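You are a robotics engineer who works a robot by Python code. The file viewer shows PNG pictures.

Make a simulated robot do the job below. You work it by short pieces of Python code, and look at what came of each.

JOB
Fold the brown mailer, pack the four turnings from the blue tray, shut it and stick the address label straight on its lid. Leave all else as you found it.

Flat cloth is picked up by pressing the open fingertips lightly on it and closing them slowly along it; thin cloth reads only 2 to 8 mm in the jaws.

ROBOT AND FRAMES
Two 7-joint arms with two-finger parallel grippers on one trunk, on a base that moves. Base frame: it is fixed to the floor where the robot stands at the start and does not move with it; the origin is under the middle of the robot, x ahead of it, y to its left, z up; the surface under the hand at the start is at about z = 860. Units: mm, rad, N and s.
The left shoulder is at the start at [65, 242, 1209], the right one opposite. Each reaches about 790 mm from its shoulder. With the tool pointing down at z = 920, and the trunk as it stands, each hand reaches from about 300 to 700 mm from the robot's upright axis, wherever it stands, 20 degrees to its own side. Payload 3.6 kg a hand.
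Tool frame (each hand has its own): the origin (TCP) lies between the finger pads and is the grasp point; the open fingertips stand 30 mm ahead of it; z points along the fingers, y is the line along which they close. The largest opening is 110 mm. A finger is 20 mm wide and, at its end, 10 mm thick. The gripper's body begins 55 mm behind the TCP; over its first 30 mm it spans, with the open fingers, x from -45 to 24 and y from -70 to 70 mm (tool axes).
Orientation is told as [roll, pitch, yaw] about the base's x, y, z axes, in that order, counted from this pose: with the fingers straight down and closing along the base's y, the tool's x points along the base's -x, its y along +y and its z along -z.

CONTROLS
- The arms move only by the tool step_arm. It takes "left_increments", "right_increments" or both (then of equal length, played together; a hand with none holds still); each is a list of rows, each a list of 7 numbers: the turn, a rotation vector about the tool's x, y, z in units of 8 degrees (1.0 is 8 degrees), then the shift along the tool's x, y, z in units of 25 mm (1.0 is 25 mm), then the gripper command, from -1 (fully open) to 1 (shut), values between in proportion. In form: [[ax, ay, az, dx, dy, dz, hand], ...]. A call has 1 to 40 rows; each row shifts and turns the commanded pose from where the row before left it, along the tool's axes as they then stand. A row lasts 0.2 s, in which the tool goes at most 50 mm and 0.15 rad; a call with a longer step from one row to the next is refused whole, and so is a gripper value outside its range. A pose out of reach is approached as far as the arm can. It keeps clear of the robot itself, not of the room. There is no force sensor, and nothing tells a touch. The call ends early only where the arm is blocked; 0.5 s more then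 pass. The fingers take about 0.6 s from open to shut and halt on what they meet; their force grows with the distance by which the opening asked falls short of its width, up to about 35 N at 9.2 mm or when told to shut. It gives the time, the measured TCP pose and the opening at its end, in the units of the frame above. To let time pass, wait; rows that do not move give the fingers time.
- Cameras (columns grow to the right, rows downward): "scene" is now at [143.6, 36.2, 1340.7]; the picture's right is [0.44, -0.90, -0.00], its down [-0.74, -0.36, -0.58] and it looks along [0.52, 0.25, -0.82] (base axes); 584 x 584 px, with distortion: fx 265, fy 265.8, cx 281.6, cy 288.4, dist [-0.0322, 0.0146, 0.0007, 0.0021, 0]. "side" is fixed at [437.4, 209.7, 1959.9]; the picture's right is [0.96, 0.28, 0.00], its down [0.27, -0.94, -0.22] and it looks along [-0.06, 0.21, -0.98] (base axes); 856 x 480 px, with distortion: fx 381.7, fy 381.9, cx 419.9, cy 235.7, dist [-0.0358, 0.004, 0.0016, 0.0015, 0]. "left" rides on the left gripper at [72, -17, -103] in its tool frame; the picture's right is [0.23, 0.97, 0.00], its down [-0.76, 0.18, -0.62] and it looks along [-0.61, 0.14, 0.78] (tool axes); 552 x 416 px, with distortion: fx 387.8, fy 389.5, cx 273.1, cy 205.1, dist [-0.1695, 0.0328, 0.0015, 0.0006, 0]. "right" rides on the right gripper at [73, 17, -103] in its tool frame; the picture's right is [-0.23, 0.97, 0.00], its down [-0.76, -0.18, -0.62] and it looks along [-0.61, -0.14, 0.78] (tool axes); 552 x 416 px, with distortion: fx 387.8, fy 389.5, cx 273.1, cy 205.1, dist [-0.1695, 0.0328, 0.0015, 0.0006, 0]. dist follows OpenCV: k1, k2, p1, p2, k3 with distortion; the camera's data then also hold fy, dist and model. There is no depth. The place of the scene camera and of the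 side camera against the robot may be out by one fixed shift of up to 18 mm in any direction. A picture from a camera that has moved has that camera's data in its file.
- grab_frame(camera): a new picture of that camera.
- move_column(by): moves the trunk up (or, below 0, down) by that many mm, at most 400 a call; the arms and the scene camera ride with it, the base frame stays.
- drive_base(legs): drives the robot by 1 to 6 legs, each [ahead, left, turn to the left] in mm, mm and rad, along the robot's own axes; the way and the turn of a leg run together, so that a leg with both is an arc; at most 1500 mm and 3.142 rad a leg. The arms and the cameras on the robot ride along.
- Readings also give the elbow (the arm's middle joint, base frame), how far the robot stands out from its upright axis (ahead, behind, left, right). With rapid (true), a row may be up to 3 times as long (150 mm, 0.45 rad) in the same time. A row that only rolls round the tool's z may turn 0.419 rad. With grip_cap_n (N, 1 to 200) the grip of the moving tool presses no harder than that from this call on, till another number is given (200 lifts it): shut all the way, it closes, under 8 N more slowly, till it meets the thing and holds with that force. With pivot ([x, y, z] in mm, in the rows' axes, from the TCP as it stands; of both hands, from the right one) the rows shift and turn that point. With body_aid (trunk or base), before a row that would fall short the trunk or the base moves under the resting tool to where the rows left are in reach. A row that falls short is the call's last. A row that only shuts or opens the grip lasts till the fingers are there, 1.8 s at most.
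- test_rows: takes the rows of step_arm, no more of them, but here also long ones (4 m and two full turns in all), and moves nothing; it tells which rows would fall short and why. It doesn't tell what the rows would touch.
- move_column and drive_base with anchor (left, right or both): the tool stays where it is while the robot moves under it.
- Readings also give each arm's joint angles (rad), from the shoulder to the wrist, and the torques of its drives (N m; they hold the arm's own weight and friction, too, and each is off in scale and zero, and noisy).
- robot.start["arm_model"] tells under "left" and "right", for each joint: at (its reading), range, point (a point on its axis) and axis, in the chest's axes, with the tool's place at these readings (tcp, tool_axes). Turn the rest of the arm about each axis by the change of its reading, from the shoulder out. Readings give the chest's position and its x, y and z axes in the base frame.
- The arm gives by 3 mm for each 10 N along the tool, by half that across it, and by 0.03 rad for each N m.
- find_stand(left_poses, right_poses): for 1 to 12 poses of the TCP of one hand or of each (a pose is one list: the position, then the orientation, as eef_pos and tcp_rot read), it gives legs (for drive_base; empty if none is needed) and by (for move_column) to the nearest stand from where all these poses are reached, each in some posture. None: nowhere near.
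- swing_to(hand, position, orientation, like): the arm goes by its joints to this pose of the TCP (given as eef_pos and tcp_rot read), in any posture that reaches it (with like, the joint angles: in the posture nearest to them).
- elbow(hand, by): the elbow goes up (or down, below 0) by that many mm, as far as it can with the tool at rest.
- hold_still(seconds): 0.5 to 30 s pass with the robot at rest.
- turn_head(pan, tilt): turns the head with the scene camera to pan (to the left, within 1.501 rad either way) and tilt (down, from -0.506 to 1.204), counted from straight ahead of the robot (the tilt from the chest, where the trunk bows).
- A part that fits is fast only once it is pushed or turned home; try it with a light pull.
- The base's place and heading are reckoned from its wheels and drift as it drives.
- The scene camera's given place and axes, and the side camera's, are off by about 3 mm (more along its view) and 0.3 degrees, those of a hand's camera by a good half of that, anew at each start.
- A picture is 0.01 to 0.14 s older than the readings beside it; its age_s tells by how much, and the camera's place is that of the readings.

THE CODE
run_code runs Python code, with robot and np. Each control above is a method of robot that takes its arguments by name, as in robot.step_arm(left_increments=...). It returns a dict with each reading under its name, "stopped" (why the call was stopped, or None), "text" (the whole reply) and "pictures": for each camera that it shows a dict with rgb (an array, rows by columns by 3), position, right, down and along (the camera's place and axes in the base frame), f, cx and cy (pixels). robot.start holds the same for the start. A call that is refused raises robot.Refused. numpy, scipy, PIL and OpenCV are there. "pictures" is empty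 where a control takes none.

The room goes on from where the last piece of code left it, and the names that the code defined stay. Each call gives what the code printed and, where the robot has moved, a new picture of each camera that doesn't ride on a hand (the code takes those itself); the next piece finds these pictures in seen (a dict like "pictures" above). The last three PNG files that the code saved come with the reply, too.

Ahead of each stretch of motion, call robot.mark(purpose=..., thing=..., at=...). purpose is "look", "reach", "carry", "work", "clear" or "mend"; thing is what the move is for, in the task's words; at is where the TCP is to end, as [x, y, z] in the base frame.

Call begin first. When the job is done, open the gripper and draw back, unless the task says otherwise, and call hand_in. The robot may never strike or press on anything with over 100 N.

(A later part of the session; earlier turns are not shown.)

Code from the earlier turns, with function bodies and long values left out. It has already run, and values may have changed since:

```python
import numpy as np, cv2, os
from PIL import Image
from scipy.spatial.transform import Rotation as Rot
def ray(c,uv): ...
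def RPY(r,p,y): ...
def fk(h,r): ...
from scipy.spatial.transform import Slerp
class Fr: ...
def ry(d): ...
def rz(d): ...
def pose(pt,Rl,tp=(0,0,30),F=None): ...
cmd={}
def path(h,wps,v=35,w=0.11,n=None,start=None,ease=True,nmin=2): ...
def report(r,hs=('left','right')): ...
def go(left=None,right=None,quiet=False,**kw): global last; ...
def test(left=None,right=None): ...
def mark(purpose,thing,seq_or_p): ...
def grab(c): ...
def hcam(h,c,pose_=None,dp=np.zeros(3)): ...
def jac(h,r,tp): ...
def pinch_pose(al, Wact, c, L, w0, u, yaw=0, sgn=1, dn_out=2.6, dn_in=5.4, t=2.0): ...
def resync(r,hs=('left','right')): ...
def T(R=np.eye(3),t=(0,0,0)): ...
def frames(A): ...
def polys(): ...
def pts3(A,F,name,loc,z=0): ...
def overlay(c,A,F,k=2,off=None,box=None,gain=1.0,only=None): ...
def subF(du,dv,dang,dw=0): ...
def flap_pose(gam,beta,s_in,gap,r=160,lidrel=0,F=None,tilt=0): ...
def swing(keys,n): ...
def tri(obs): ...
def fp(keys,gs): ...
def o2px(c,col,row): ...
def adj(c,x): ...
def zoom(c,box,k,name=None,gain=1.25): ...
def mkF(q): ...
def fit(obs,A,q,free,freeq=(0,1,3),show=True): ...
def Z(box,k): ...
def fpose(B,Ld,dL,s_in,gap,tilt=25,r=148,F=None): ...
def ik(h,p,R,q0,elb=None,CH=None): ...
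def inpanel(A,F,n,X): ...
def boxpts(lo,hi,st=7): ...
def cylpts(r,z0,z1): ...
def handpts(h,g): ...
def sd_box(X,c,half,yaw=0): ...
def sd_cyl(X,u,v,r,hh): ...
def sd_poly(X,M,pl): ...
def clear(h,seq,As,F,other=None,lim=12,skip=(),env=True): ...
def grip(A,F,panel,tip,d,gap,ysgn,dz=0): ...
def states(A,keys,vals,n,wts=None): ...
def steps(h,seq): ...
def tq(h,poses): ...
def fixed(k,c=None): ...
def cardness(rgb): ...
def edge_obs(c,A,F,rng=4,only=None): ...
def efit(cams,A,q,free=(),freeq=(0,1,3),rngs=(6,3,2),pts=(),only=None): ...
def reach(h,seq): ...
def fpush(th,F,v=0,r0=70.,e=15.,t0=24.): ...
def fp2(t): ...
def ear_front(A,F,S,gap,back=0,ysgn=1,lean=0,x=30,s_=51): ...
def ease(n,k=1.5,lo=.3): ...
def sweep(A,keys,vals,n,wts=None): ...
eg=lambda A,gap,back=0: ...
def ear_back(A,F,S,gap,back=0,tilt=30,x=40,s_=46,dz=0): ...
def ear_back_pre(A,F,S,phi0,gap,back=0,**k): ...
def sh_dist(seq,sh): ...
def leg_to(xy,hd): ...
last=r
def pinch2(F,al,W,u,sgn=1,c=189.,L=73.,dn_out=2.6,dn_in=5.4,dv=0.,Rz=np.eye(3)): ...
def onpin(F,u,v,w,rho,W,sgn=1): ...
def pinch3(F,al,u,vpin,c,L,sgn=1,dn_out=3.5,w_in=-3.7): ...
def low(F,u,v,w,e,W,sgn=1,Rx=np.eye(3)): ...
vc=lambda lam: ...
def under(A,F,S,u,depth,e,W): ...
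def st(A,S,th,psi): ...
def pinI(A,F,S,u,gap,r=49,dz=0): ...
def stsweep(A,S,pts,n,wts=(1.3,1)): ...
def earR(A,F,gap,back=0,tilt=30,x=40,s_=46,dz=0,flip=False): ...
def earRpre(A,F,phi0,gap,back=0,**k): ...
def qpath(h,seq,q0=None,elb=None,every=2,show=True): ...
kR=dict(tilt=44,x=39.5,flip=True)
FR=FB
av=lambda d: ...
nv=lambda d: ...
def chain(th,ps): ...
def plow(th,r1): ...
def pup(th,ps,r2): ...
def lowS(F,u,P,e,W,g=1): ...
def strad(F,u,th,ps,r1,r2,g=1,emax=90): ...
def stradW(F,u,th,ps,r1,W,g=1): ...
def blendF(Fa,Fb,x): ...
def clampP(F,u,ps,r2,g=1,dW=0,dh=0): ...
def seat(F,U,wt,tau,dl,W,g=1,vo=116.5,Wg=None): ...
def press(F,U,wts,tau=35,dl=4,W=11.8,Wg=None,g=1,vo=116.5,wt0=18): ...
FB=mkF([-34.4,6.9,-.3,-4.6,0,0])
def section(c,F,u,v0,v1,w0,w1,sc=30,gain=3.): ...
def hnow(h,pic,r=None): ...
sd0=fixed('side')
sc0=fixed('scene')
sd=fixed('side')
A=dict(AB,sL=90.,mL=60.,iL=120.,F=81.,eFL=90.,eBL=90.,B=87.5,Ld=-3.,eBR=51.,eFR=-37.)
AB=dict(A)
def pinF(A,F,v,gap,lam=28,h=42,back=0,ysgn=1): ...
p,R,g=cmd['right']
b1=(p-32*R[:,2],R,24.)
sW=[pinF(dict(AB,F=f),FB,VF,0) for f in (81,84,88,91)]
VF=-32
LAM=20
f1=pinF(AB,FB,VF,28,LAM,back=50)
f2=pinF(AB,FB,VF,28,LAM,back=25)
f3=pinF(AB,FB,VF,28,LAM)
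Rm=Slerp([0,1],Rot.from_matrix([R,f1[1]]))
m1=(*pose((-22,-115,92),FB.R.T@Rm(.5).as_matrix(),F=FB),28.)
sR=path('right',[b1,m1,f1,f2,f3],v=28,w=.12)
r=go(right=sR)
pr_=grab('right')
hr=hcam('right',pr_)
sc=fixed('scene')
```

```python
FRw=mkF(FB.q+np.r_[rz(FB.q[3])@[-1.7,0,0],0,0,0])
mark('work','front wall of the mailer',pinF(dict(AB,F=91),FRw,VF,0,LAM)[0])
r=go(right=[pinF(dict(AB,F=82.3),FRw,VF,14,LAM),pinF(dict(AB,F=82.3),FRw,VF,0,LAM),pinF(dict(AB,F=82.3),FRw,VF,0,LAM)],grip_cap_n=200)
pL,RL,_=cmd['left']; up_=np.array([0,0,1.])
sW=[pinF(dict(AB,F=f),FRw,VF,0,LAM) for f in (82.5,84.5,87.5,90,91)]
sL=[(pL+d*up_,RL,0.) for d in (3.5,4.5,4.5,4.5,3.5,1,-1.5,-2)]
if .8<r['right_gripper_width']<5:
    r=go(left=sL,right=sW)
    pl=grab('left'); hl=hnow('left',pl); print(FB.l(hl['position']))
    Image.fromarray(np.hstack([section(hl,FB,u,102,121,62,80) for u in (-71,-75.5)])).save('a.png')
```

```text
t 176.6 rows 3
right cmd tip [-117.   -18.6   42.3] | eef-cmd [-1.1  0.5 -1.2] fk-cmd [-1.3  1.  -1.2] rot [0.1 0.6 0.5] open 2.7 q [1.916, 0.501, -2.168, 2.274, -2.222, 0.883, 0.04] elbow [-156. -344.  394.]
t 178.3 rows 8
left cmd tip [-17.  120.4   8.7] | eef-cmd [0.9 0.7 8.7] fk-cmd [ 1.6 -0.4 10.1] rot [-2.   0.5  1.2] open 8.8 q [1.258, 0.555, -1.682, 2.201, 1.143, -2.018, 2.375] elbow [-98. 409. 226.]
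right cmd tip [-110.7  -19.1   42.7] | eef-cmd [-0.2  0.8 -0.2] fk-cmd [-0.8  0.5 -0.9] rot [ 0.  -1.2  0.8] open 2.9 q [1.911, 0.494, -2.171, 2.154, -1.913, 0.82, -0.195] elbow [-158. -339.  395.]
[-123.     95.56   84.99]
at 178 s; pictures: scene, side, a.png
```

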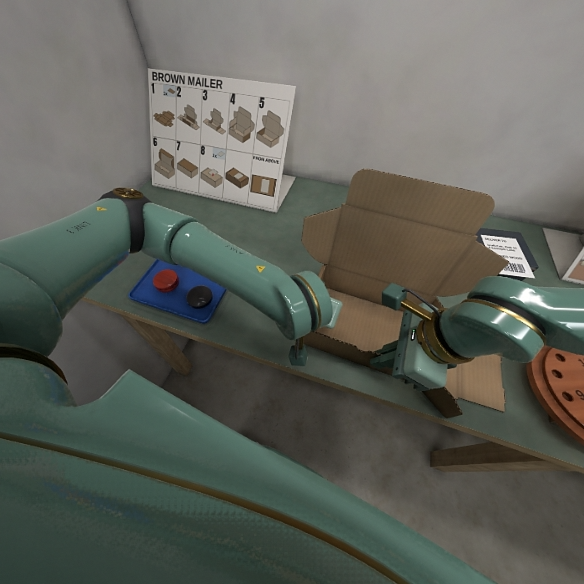

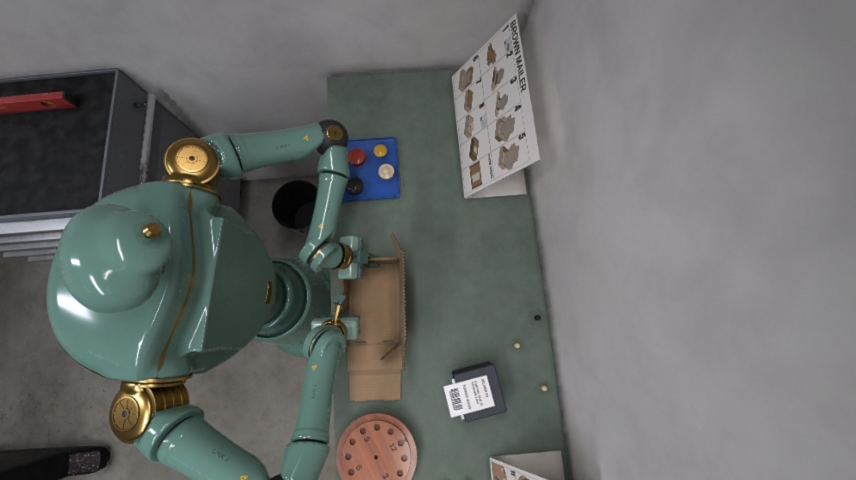

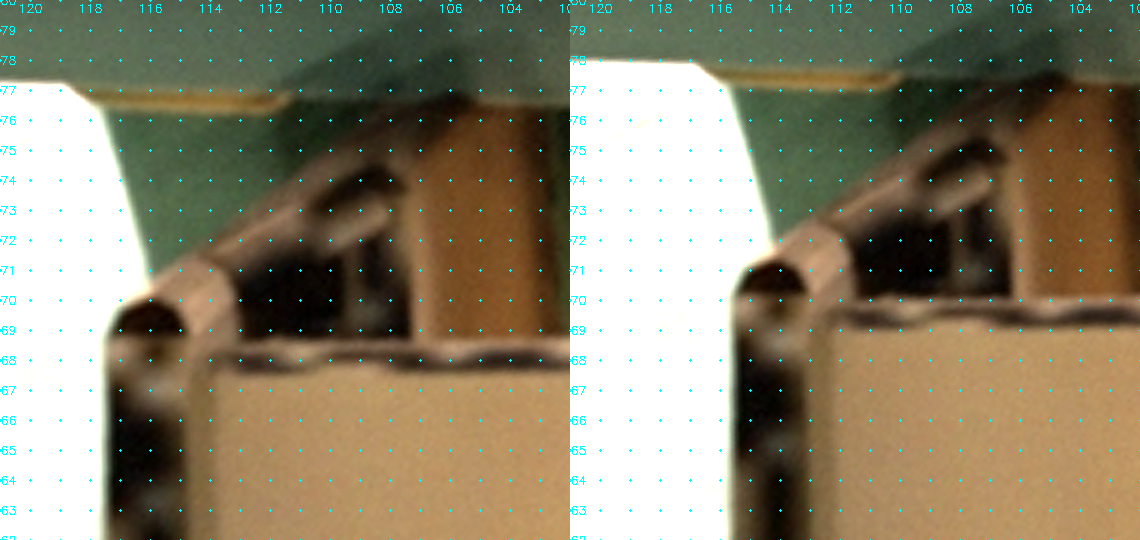

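```python
p,R,g=cmd['left']
sq=[(p,R,0.),(p-1.*up_,R,0.),(p-2.*up_,R,0.),(p-2.*up_,R,0.)]
mark('work','left inner wall of the mailer',sq)
r=go(left=sq,grip_cap_n=18); report(r,('right',))
pl=grab('left'); hl=hnow('left',pl); print(FB.l(hl['position']))
Image.fromarray(np.hstack([section(hl,FB,u,102,121,62,80) for u in (-71,-75.5)])).save('a.png')
sc=fixed('scene'); sd=fixed('side'); A=dict(AB,F=89.)
A1,F1_=efit([sc,sd],A,FB.q,free=('Ld',),only=('Ld','Tk','dR','dL','sR','iR'))
Image.fromarray(overlay(sc,A1,F1_,4,box=(260,190,520,430),gain=1.3)).save('b.png')
```

```text
t 179.2 rows 4
left cmd tip [-17.  120.4   6.7] | eef-cmd [ 0.8  0.3 10.6] fk-cmd [ 0.7  0.1 11. ] rot [-1.6  0.4  0.1] open 9.6 q [1.258, 0.557, -1.686, 2.203, 1.14, -2.014, 2.358] elbow [-98. 409. 226.]
right cmd tip [-110.7  -19.1   42.7] | eef-cmd [ 0.2  1.1 -0.1] fk-cmd [-0.   0.5 -0.9] rot [ 0.  -0.6  0.8] open 2.7 q [1.909, 0.494, -2.168, 2.145, -1.89, 0.822, -0.215] elbow [-158. -339.  395.]
[-123.76   97.2    84.34]
{'Ld': -4.0} frame [-36.2   5.   -0.3  -2.7   0.    0. ] n [97, 100] med 0.29
at 179 s; pictures: scene, side, a.png, b.png
```

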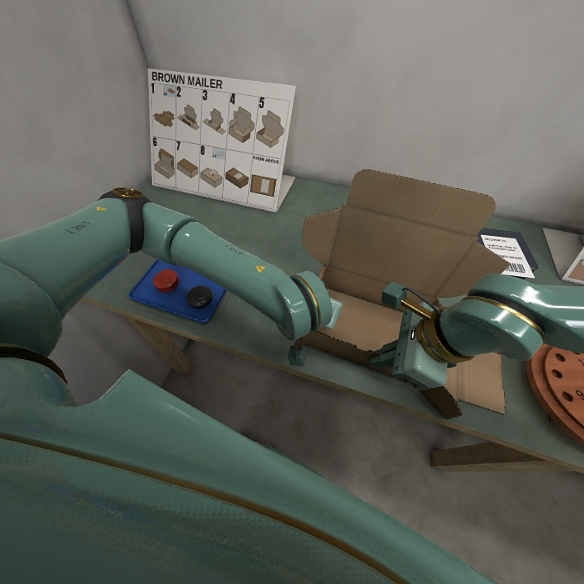

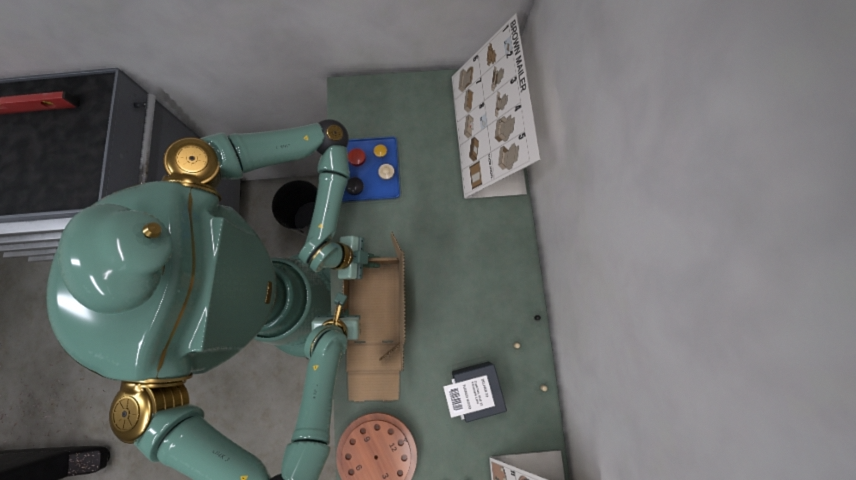

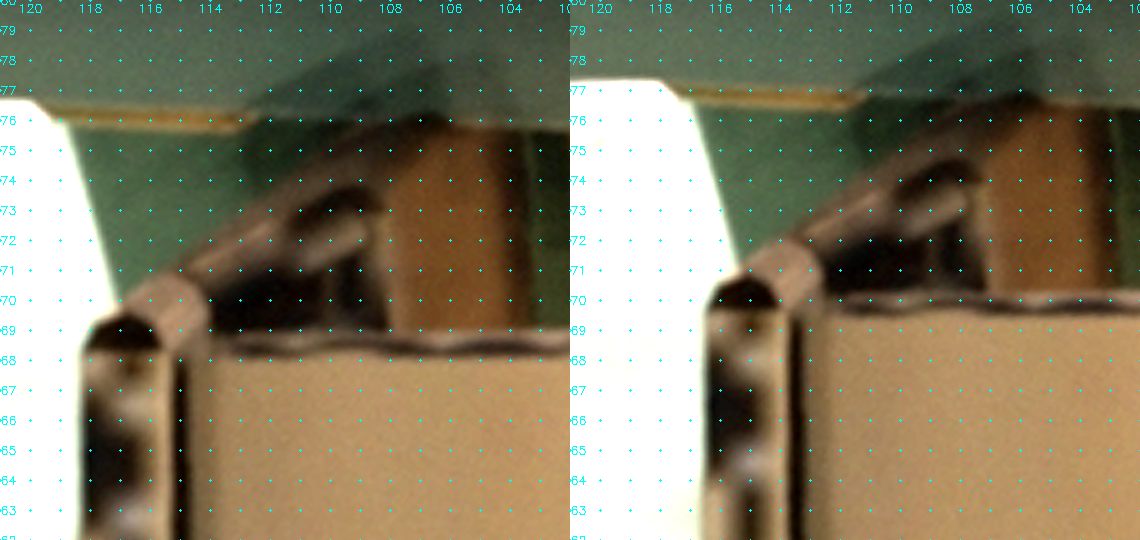

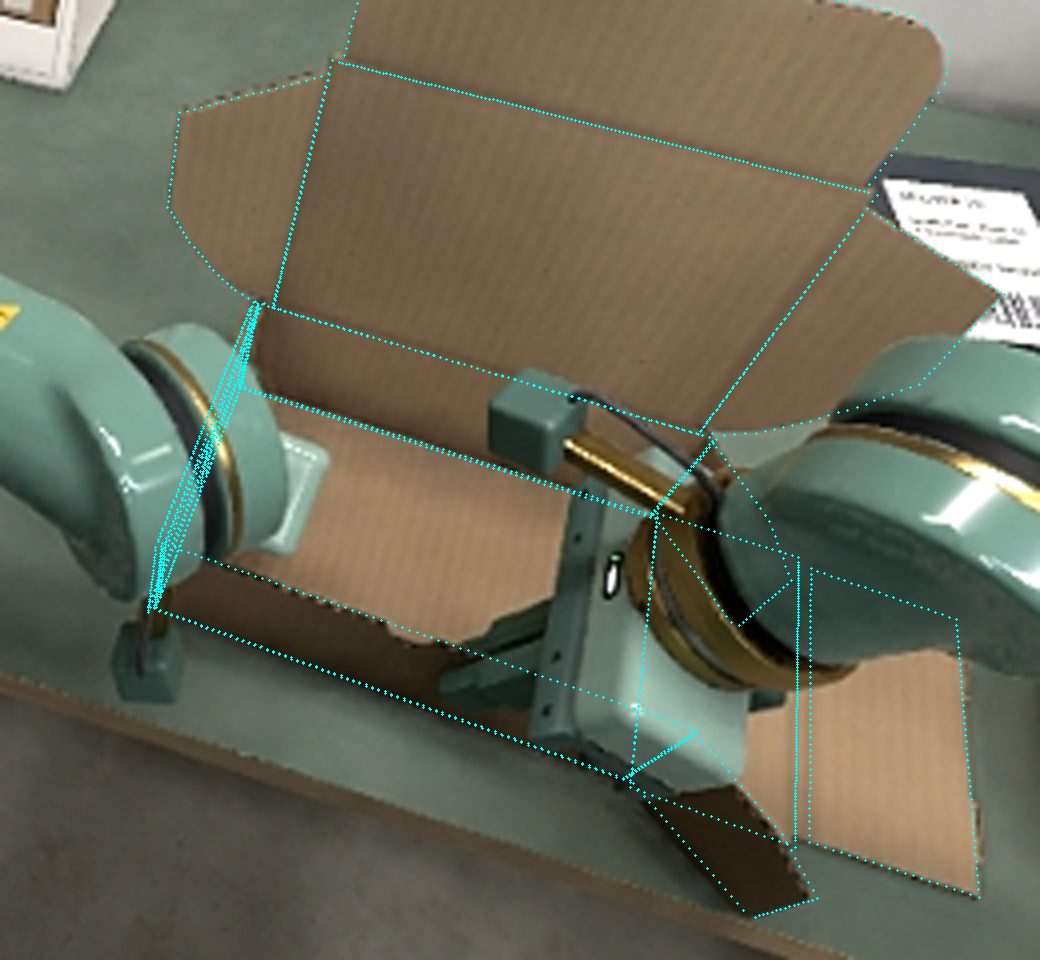

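```python
p,R,g=cmd['left']; e_t=np.array([24,0,-55.]); E0=p+R@e_t
def rock(d,dz): 
    R2=FB.R@ry(-d)@FB.R.T@R; return (E0-dz*up_-R2@e_t,R2,0.)
sq=[rock(1,.5),rock(2.5,1),rock(4,1.5),rock(5.5,2),rock(6,2),rock(6,2)]
print(steps('left',sq))
r=go(left=sq,grip_cap_n=13); report(r,('right',))
pl=grab('left'); hl=hnow('left',pl); print(FB.l(hl['position']))
Image.fromarray(np.hstack([section(hl,FB,u,102,121,60,78) for u in (-71,-75.5)])).save('a.png')
sc=fixed('scene'); sd=fixed('side')
A1,F1_=efit([sc,sd],A,F1_.q,free=('Ld',),only=('Ld','Tk','dR','dL','sR','iR'))
```

```text
(np.float64(0.026), np.float64(1.2))
t 180.7 rows 6
left cmd tip [-11.6 119.9  12.2] | eef-cmd [-1.2 -1.2  8.2] fk-cmd [-1.6 -1.2  9. ] rot [-1.5  2.2 -0. ] open 10.1 q [1.241, 0.55, -1.707, 2.217, 1.061, -2.051, 2.398] elbow [-103.  406.  224.]
right cmd tip [-110.7  -19.1   42.7] | eef-cmd [-0.6  1.2 -0.1] fk-cmd [-1.   0.9 -0.7] rot [ 0.1 -0.4  0.6] open 2.7 q [1.908, 0.494, -2.166, 2.145, -1.885, 0.822, -0.215] elbow [-157. -341.  393.]
[-125.59   95.69   77.13]
{'Ld': -1.9} frame [-34.    5.7  -0.3  -4.2   0.    0. ] n [81, 202] med 0.39
at 181 s; pictures: scene, side, a.png
```

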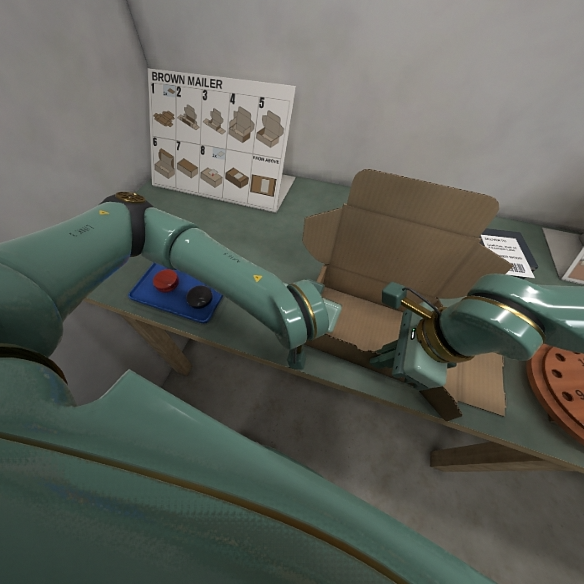

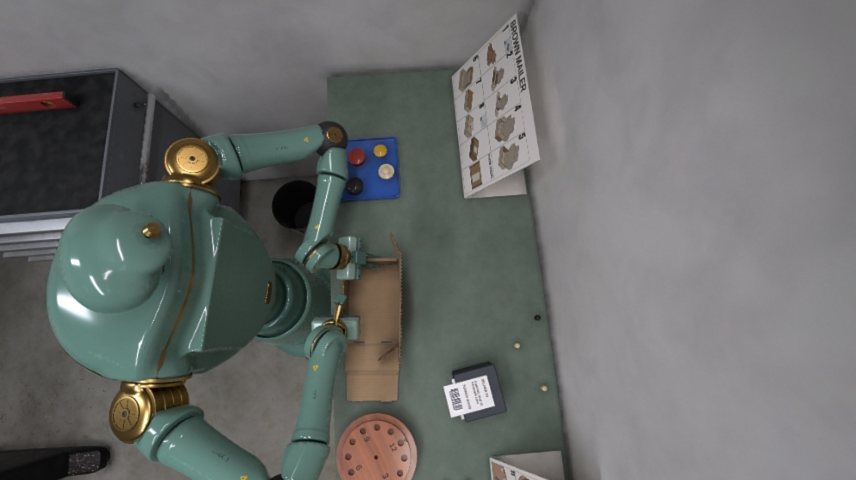

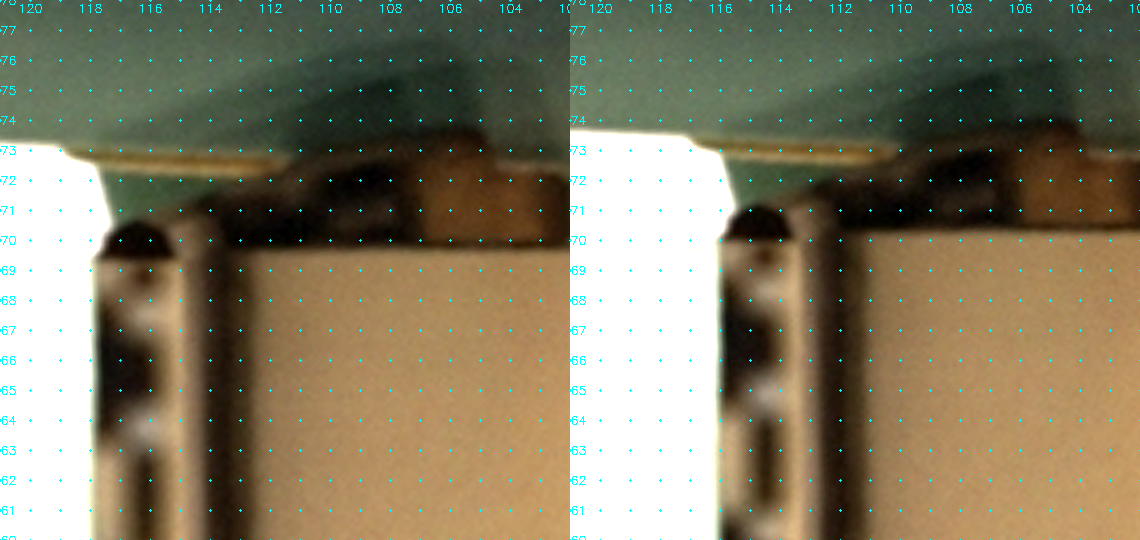

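```python
sq=[rock(6.5,3.2),rock(7.3,4.4),rock(8,5.5),rock(8,5.5)]
r=go(left=sq); report(r,('right',))
pl=grab('left'); hl=hnow('left',pl); print(FB.l(hl['position']))
Image.fromarray(np.hstack([section(hl,FB,u,102,121,60,78,gain=4) for u in (-71,-75.5)])).save('a.png')
zoom(pl,(0,0,552,416),2,'b.png',gain=2.5)
sc=fixed('scene'); zoom(sc,(300,250,380,330),12,'c.png',gain=1.8);
```

```text
t 181.5 rows 4
left cmd tip [-10.  119.8  11.3] | eef-cmd [-1.9 -1.4 10.2] fk-cmd [-2.1 -1.2 11.1] rot [-1.5  3.2  0.1] open 10.0 q [1.234, 0.55, -1.71, 2.22, 1.038, -2.058, 2.409] elbow [-104.  411.  220.]
right cmd tip [-110.7  -19.1   42.7] | eef-cmd [-0.3 -0.2 -1.6] fk-cmd [-1.3  1.1 -0.5] rot [ 0.  -0.5  0.5] open 2.7 q [1.908, 0.494, -2.166, 2.147, -1.89, 0.822, -0.209] elbow [-157. -341.  393.]
[-125.84   95.33   75.45]
at 182 s; pictures: scene, side, a.png, b.png, c.png
```

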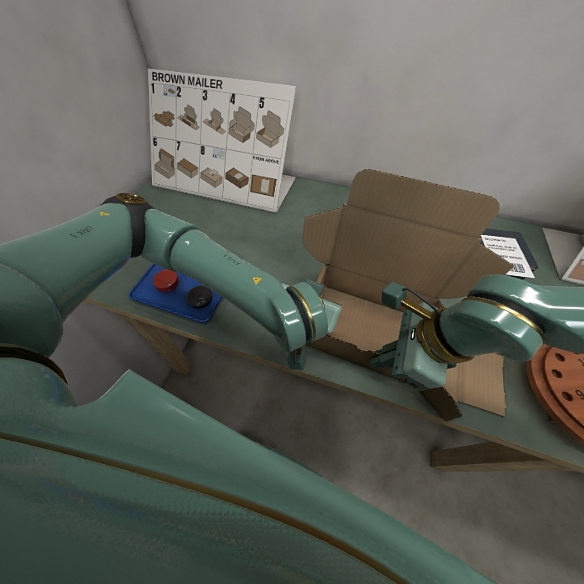

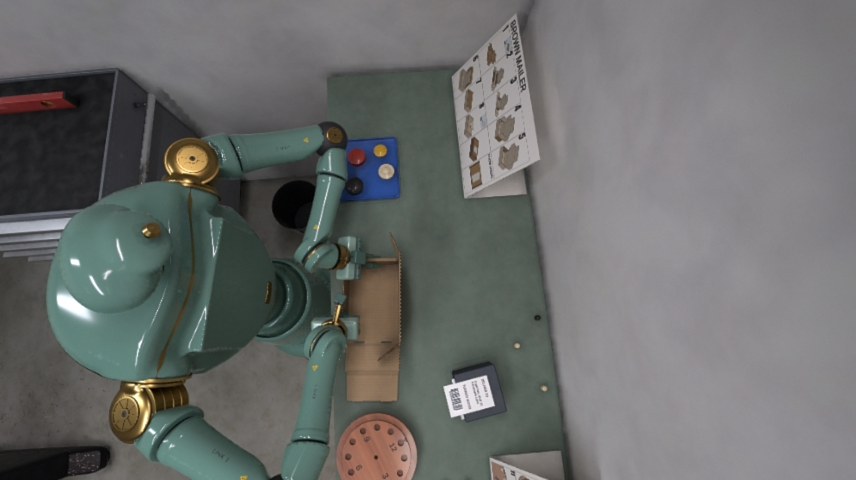

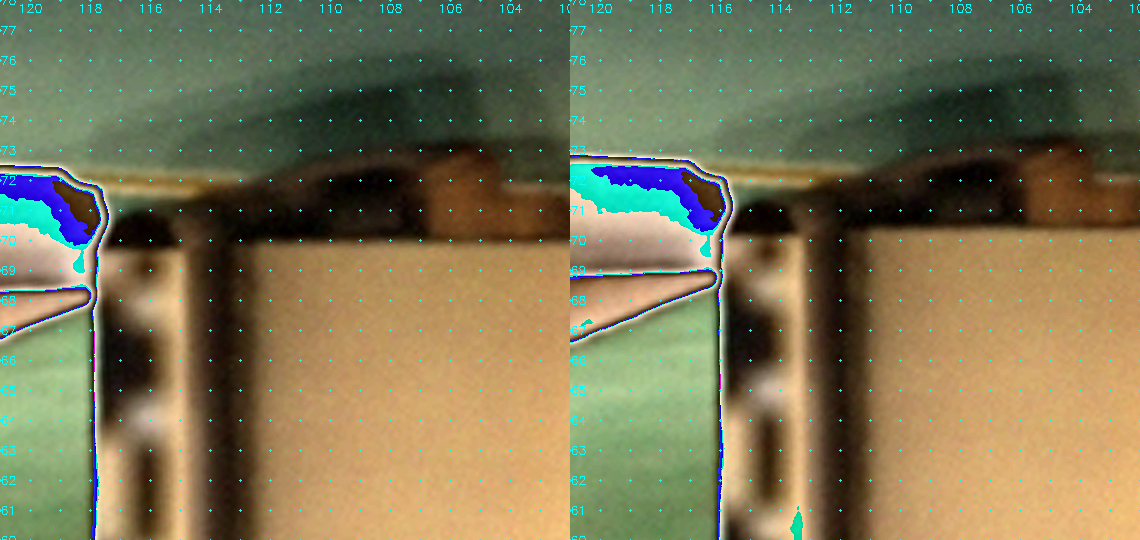

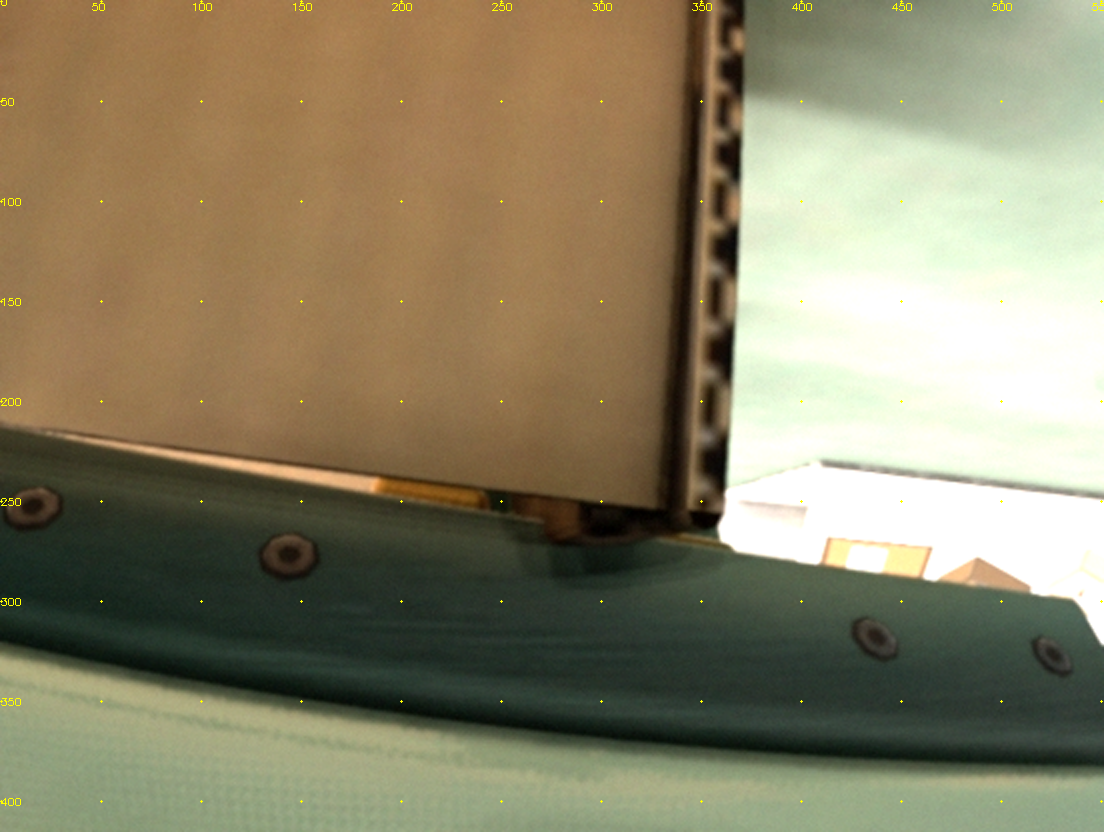

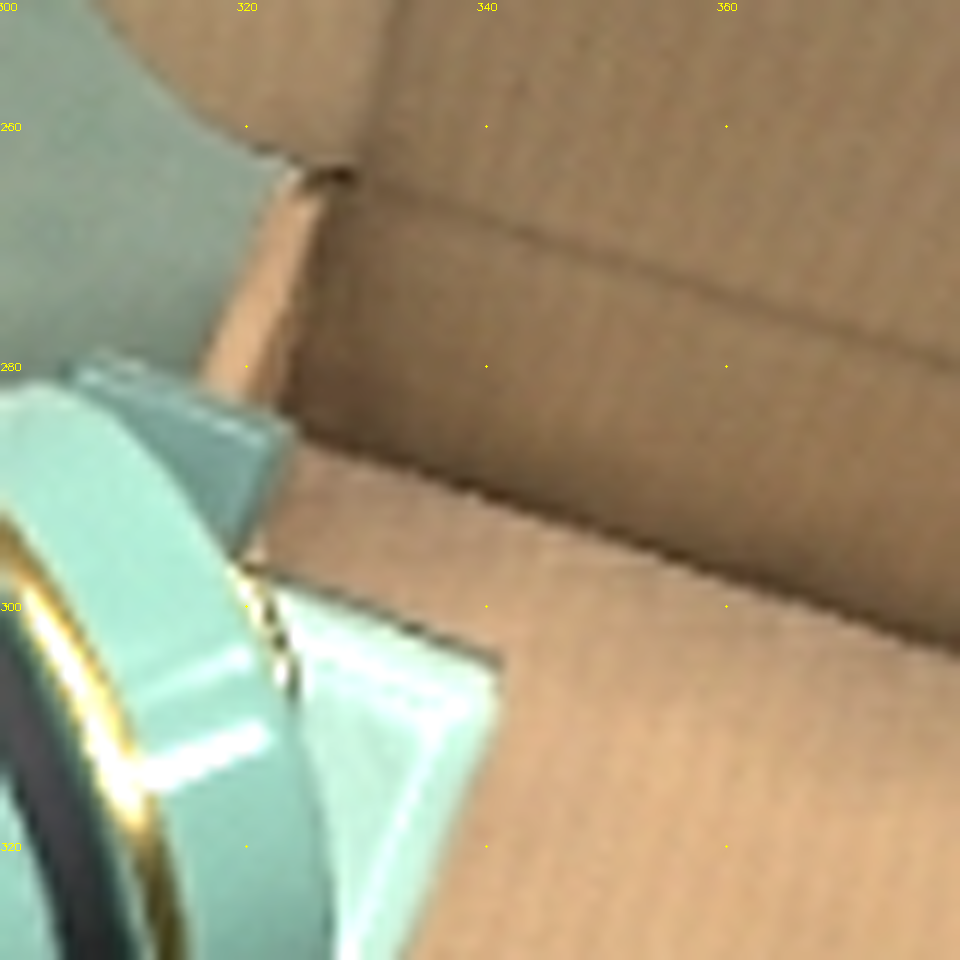

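```python
r=last; pe=np.array(r['left_eef_pos']); Re=RPY(*r['left_tcp_rot']); pf,Rf=fk('left',r); pm=(pe+pf)/2; Rm_=Rot.from_matrix([Re,Rf]).mean().as_matrix()
for Fx in (FB,F1_):
    print('frame',Fx.q.round(1))
    for nm,t in dict(inner_low=(10,-5.15,30),inner_hi=(-10,-5.15,30),outer_top_front=(10,5.15,-28),outer_top_rear=(-10,5.15,-45),edge=(24,0,-55)).items(): print(nm,Fx.l(pm+Rm_@t).round(1))
    print('axes',(Fx.R.T@Rm_).T.round(3).tolist())
    for nm,px,u in (('outer face top',(361,240),-75.5),('outer face mid',(366.5,120),-75.5),('outer face low',(371,5),-75.5)):
        d=ray(hl,px)[0]@Fx.R; o=Fx.l(hl['position']); print(nm,(o+d*(u-o[0])/d[0]).round(1))
zoom(pl,(320,0,400,280),4,'a.png',gain=2.);
```

```text
frame [-34.4   6.9  -0.3  -4.6   0.    0. ]
inner_low [  4.5 107.5  14.5]
inner_hi [ 19.9 106.9  27.3]
outer_top_front [-32.7 116.2  59.3]
outer_top_rear [-28.3 115.1  85.2]
edge [-60.8 110.7  70.8]
axes [[-0.766, 0.028, -0.642], [0.004, 0.999, 0.039], [0.643, 0.028, -0.766]]
outer face top [-75.5 115.7  67.9]
outer face mid [-75.5 115.6  49.9]
outer face low [-75.5 115.8  28.4]
frame [-34.    5.7  -0.3  -4.2   0.    0. ]
inner_low [  4.9 108.6  14.5]
inner_hi [ 20.2 108.   27.3]
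outer_top_front [-32.3 117.6  59.3]
outer_top_rear [-27.9 116.5  85.2]
edge [-60.5 112.3  70.8]
axes [[-0.766, 0.033, -0.642], [0.011, 0.999, 0.039], [0.643, 0.023, -0.766]]
outer face top [-75.5 117.3  67.9]
outer face mid [-75.5 117.2  50.1]
outer face low [-75.5 117.3  28.8]
at 182 s; pictures: a.png
```

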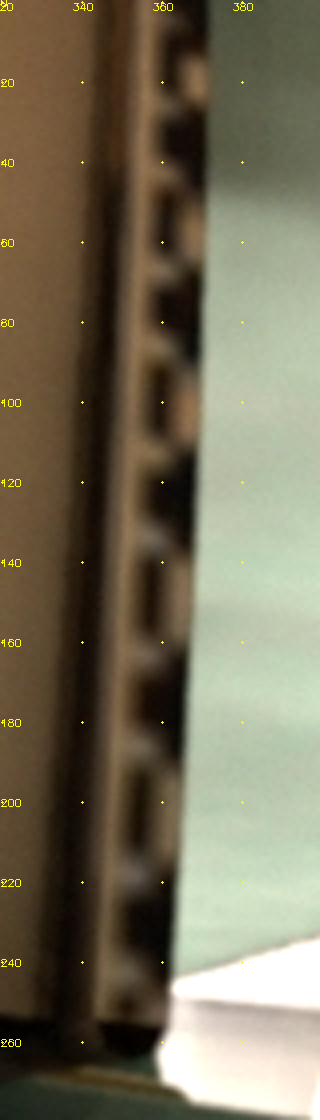

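```python
def rk(d,dz,W): q=rock(d,dz); return (q[0],q[1],float(W))
sq=[rk(8,5.5,18),rk(7,1,18),rk(6,-3,18),rk(5,-5.5,18)]
mark('clear','left inner wall of the mailer',sq)
r=go(left=sq); report(r,('right',))
pl=grab('left'); hl=hnow('left',pl); print(FB.l(hl['position']))
Image.fromarray(np.hstack([section(hl,FB,u,102,121,60,78,gain=3.5) for u in (-71,-75.5)])).save('a.png')
sc=fixed('scene'); zoom(sc,(300,250,380,330),12,'c.png',gain=1.8);
```

```text
t 182.9 rows 4
left cmd tip [-12.5 120.   18.4] | eef-cmd [0.6 0.  3.3] fk-cmd [0.2 0.8 3.5] rot [-0.5  0.4  0.3] open 17.6 q [1.234, 0.545, -1.702, 2.217, 1.072, -2.093, 2.412] elbow [-104.  404.  217.]
right cmd tip [-110.7  -19.1   42.7] | eef-cmd [ 0.4 -0.2 -0.6] fk-cmd [-0.6  0.8 -0.5] rot [ 0.2 -0.1  0.5] open 2.7 q [1.909, 0.494, -2.164, 2.143, -1.874, 0.826, -0.22] elbow [-159. -341.  395.]
[-124.66   96.05   76.76]
at 183 s; pictures: scene, side, a.png, c.png
```

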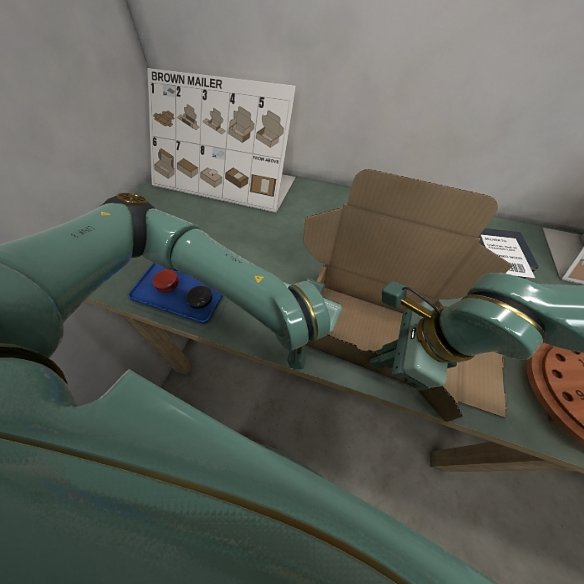

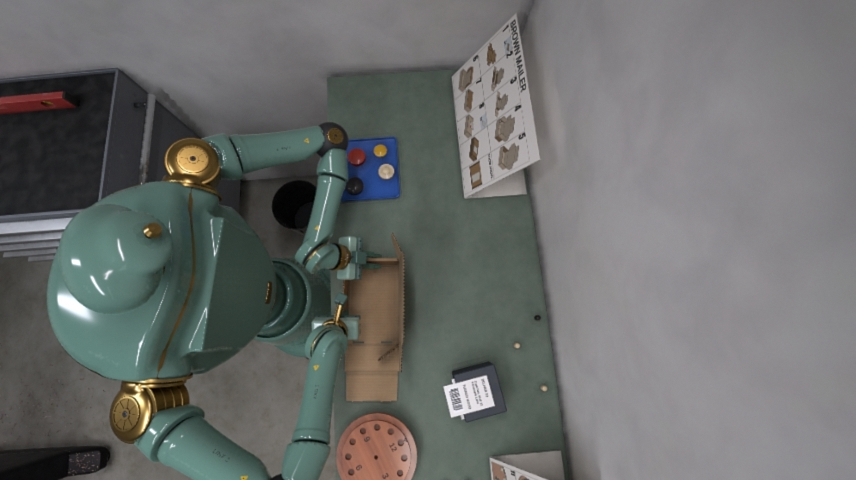

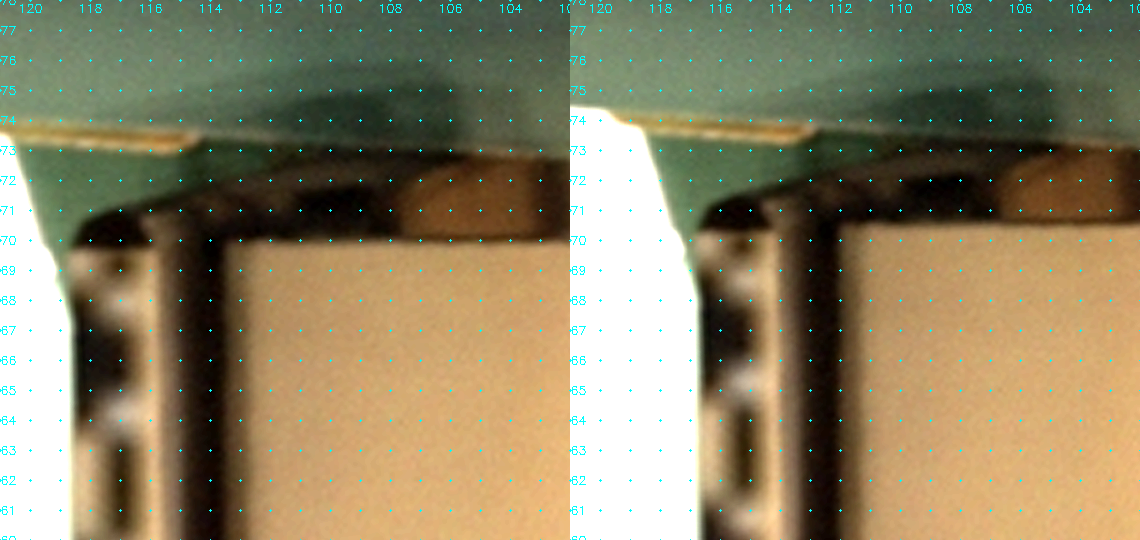

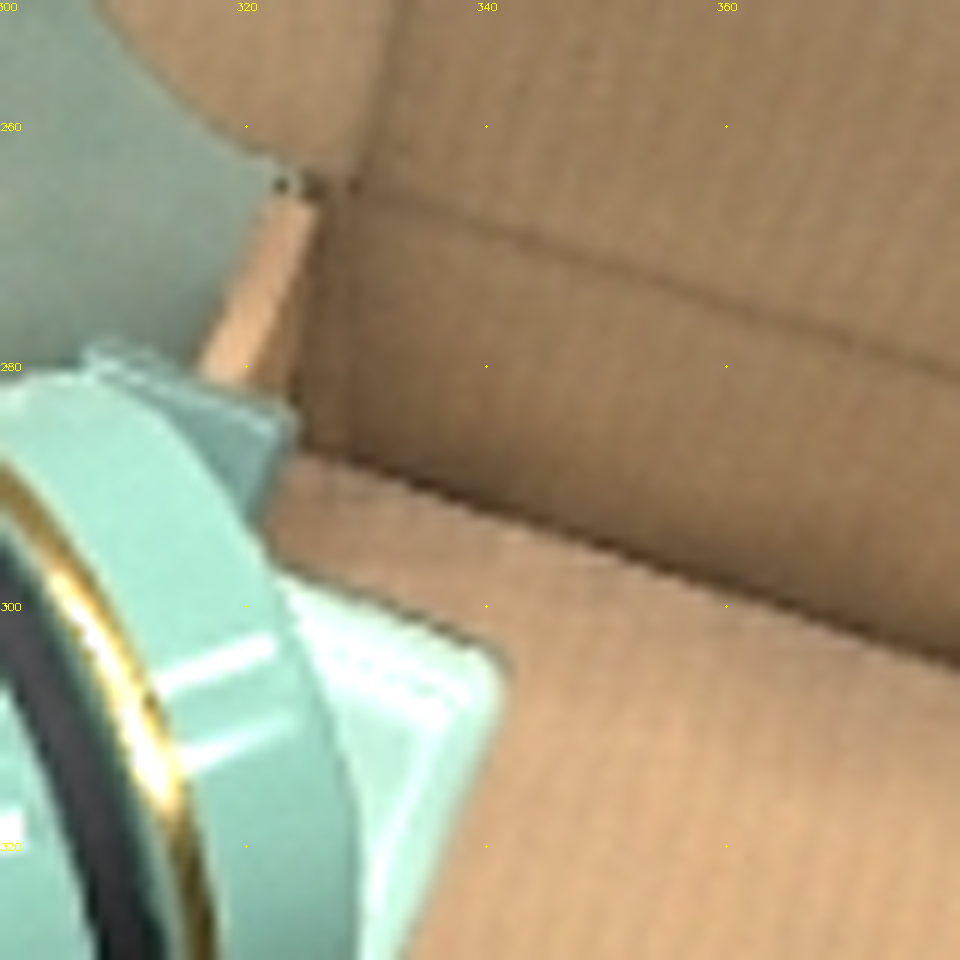

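```python
sq=[rk(4,-9,22),rk(2,-14,26)]
r=go(left=sq); report(r,('right',))
pl=grab('left'); hl=hnow('left',pl); print(FB.l(hl['position']))
Image.fromarray(np.hstack([section(hl,FB,u,102,121,60,78,gain=3.) for u in (-71,-75.5)])).save('a.png')
zoom(pl,(0,0,552,416),2,'b.png',gain=1.8)
sc=fixed('scene'); zoom(sc,(300,250,380,330),12,'c.png',gain=1.8);
```

```text
t 184.4 rows 2
left cmd tip [-15.2 120.2  23.1] | eef-cmd [ 0.4  0.1 -0.3] fk-cmd [-1.2  0.6  0.4] rot [ 0.  -0.1  0.4] open 25.9 q [1.262, 0.543, -1.695, 2.22, 1.15, -2.1, 2.412] elbow [-96. 401. 223.]
right cmd tip [-110.7  -19.1   42.7] | eef-cmd [ 0.6 -0.3 -0.9] fk-cmd [-1.1 -0.4  1.2] rot [ 0.2 -0.1 -0. ] open 2.7 q [1.915, 0.499, -2.161, 2.149, -1.876, 0.827, -0.211] elbow [-159. -344.  390.]
[-125.43   95.5    84.14]
at 184 s; pictures: scene, side, a.png, b.png, c.png
```

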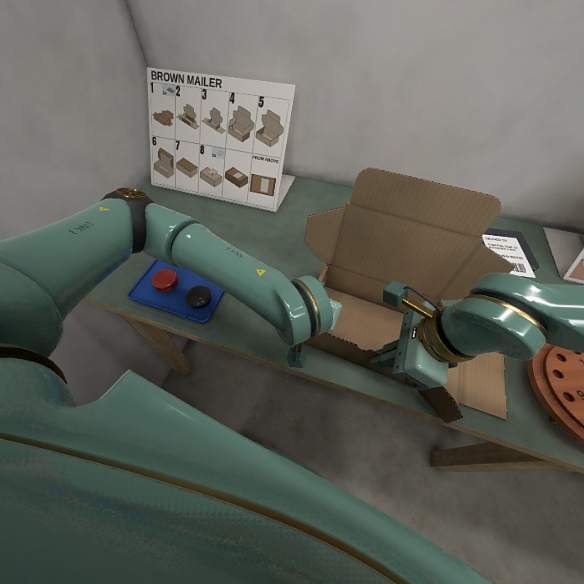

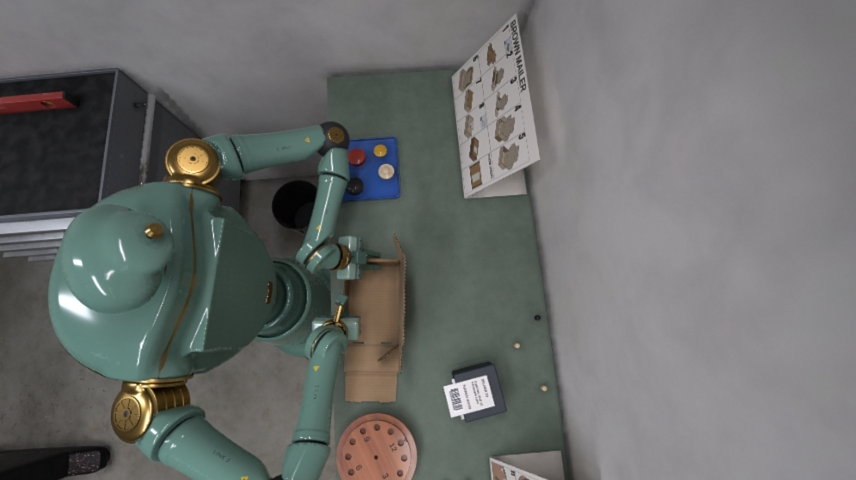

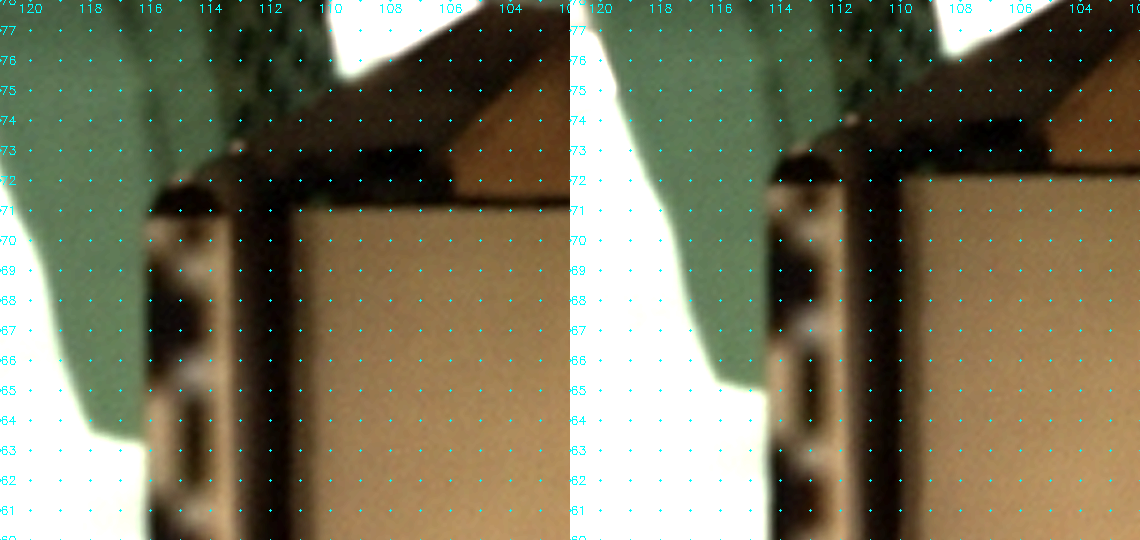

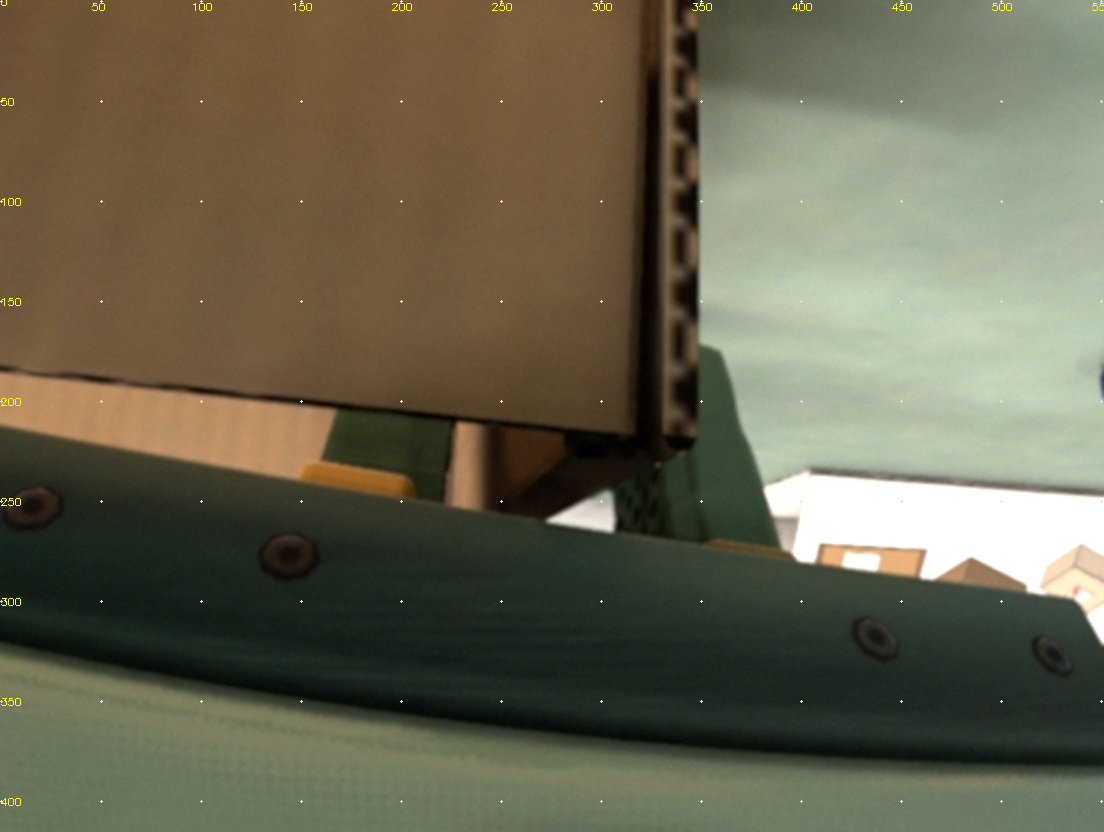

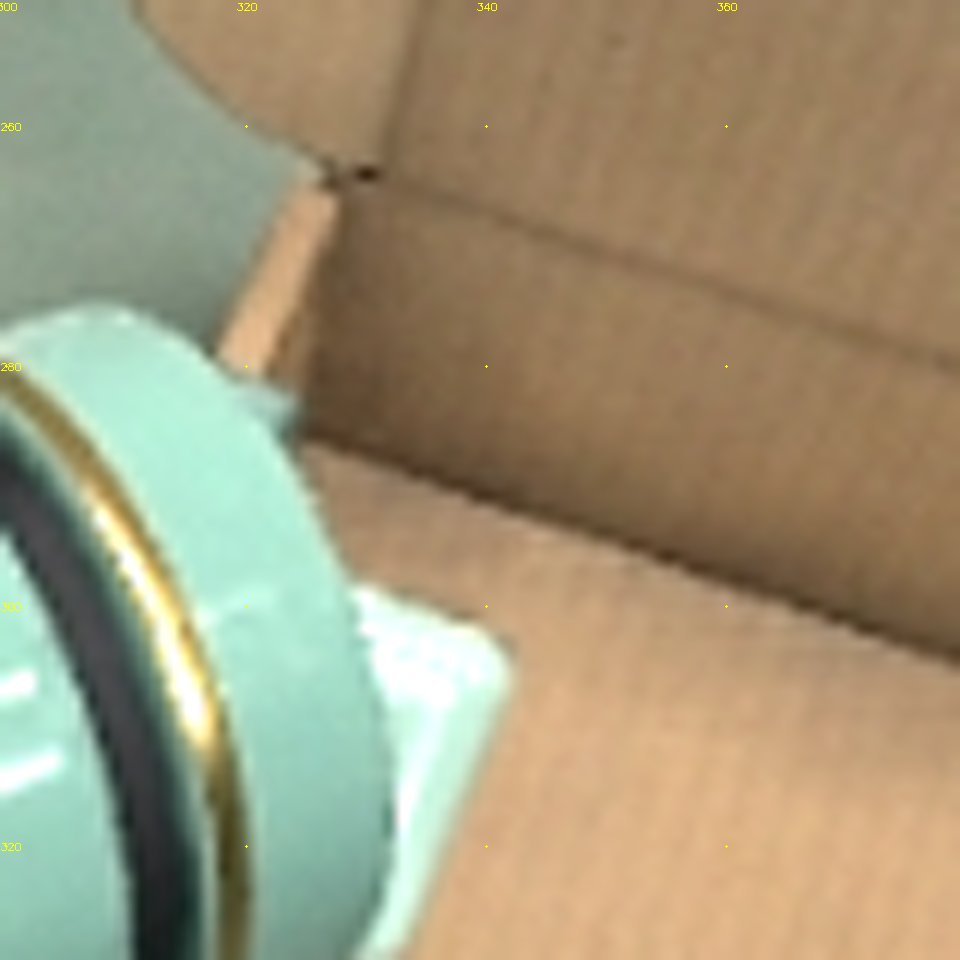

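```python
AB=dict(AB,F=90.,B=86.,Ld=-1.,sL=90.,mL=87.,iL=93.,eFL=90.,eBL=90.,eBR=52.,eFR=-37.)
sc=fixed('scene'); sd=fixed('side')
Aa,Fa=efit([sd],AB,F1_.q,free=('Ld','eFR'),only=('Ld','Tk','dR','dL','sR','iR','eFR','F','mL'))
Ab,Fb=efit([sc],AB,F1_.q,free=('Ld','eFR'),only=('Ld','Tk','dR','dL','sR','iR','eFR','F','mL'))
Ac,Fc=efit([sc,sd],AB,F1_.q,free=('Ld','eFR'),freeq=(0,1,2,3,4),only=('Ld','Tk','dR','dL','sR','iR','eFR','F','mL'))
Image.fromarray(overlay(sc,Ac,Fc,3,box=(260,150,540,440),gain=1.3)).save('a.png')
Image.fromarray(overlay(sd,Ac,Fc,5,box=(300,220,450,420),gain=1.2)).save('b.png')
for Fx in (Fa,Fb,Fc):
    o=Fx.l(hl['position']); d=ray(hl,(348.5,150))[0]@Fx.R; print((o+d*(-75.5-o[0])/d[0]).round(1))
```

```text
{'Ld': -1.2, 'eFR': -37.0} frame [-30.9   2.   -0.3  -6.1   0.    0. ] n [179] med 0.51
{'Ld': -2.5, 'eFR': -37.0} frame [-38.9   1.8  -0.3  -3.9   0.    0. ] n [101] med 0.35
{'Ld': -1.3, 'eFR': -37.0} frame [-31.1   1.9  -2.6  -6.   -0.9   0. ] n [102, 180] med 0.44
[-75.5 119.8  58.5]
[-75.5 118.7  64.1]
[-75.5 118.8  62.8]
at 184 s; pictures: a.png, b.png
```

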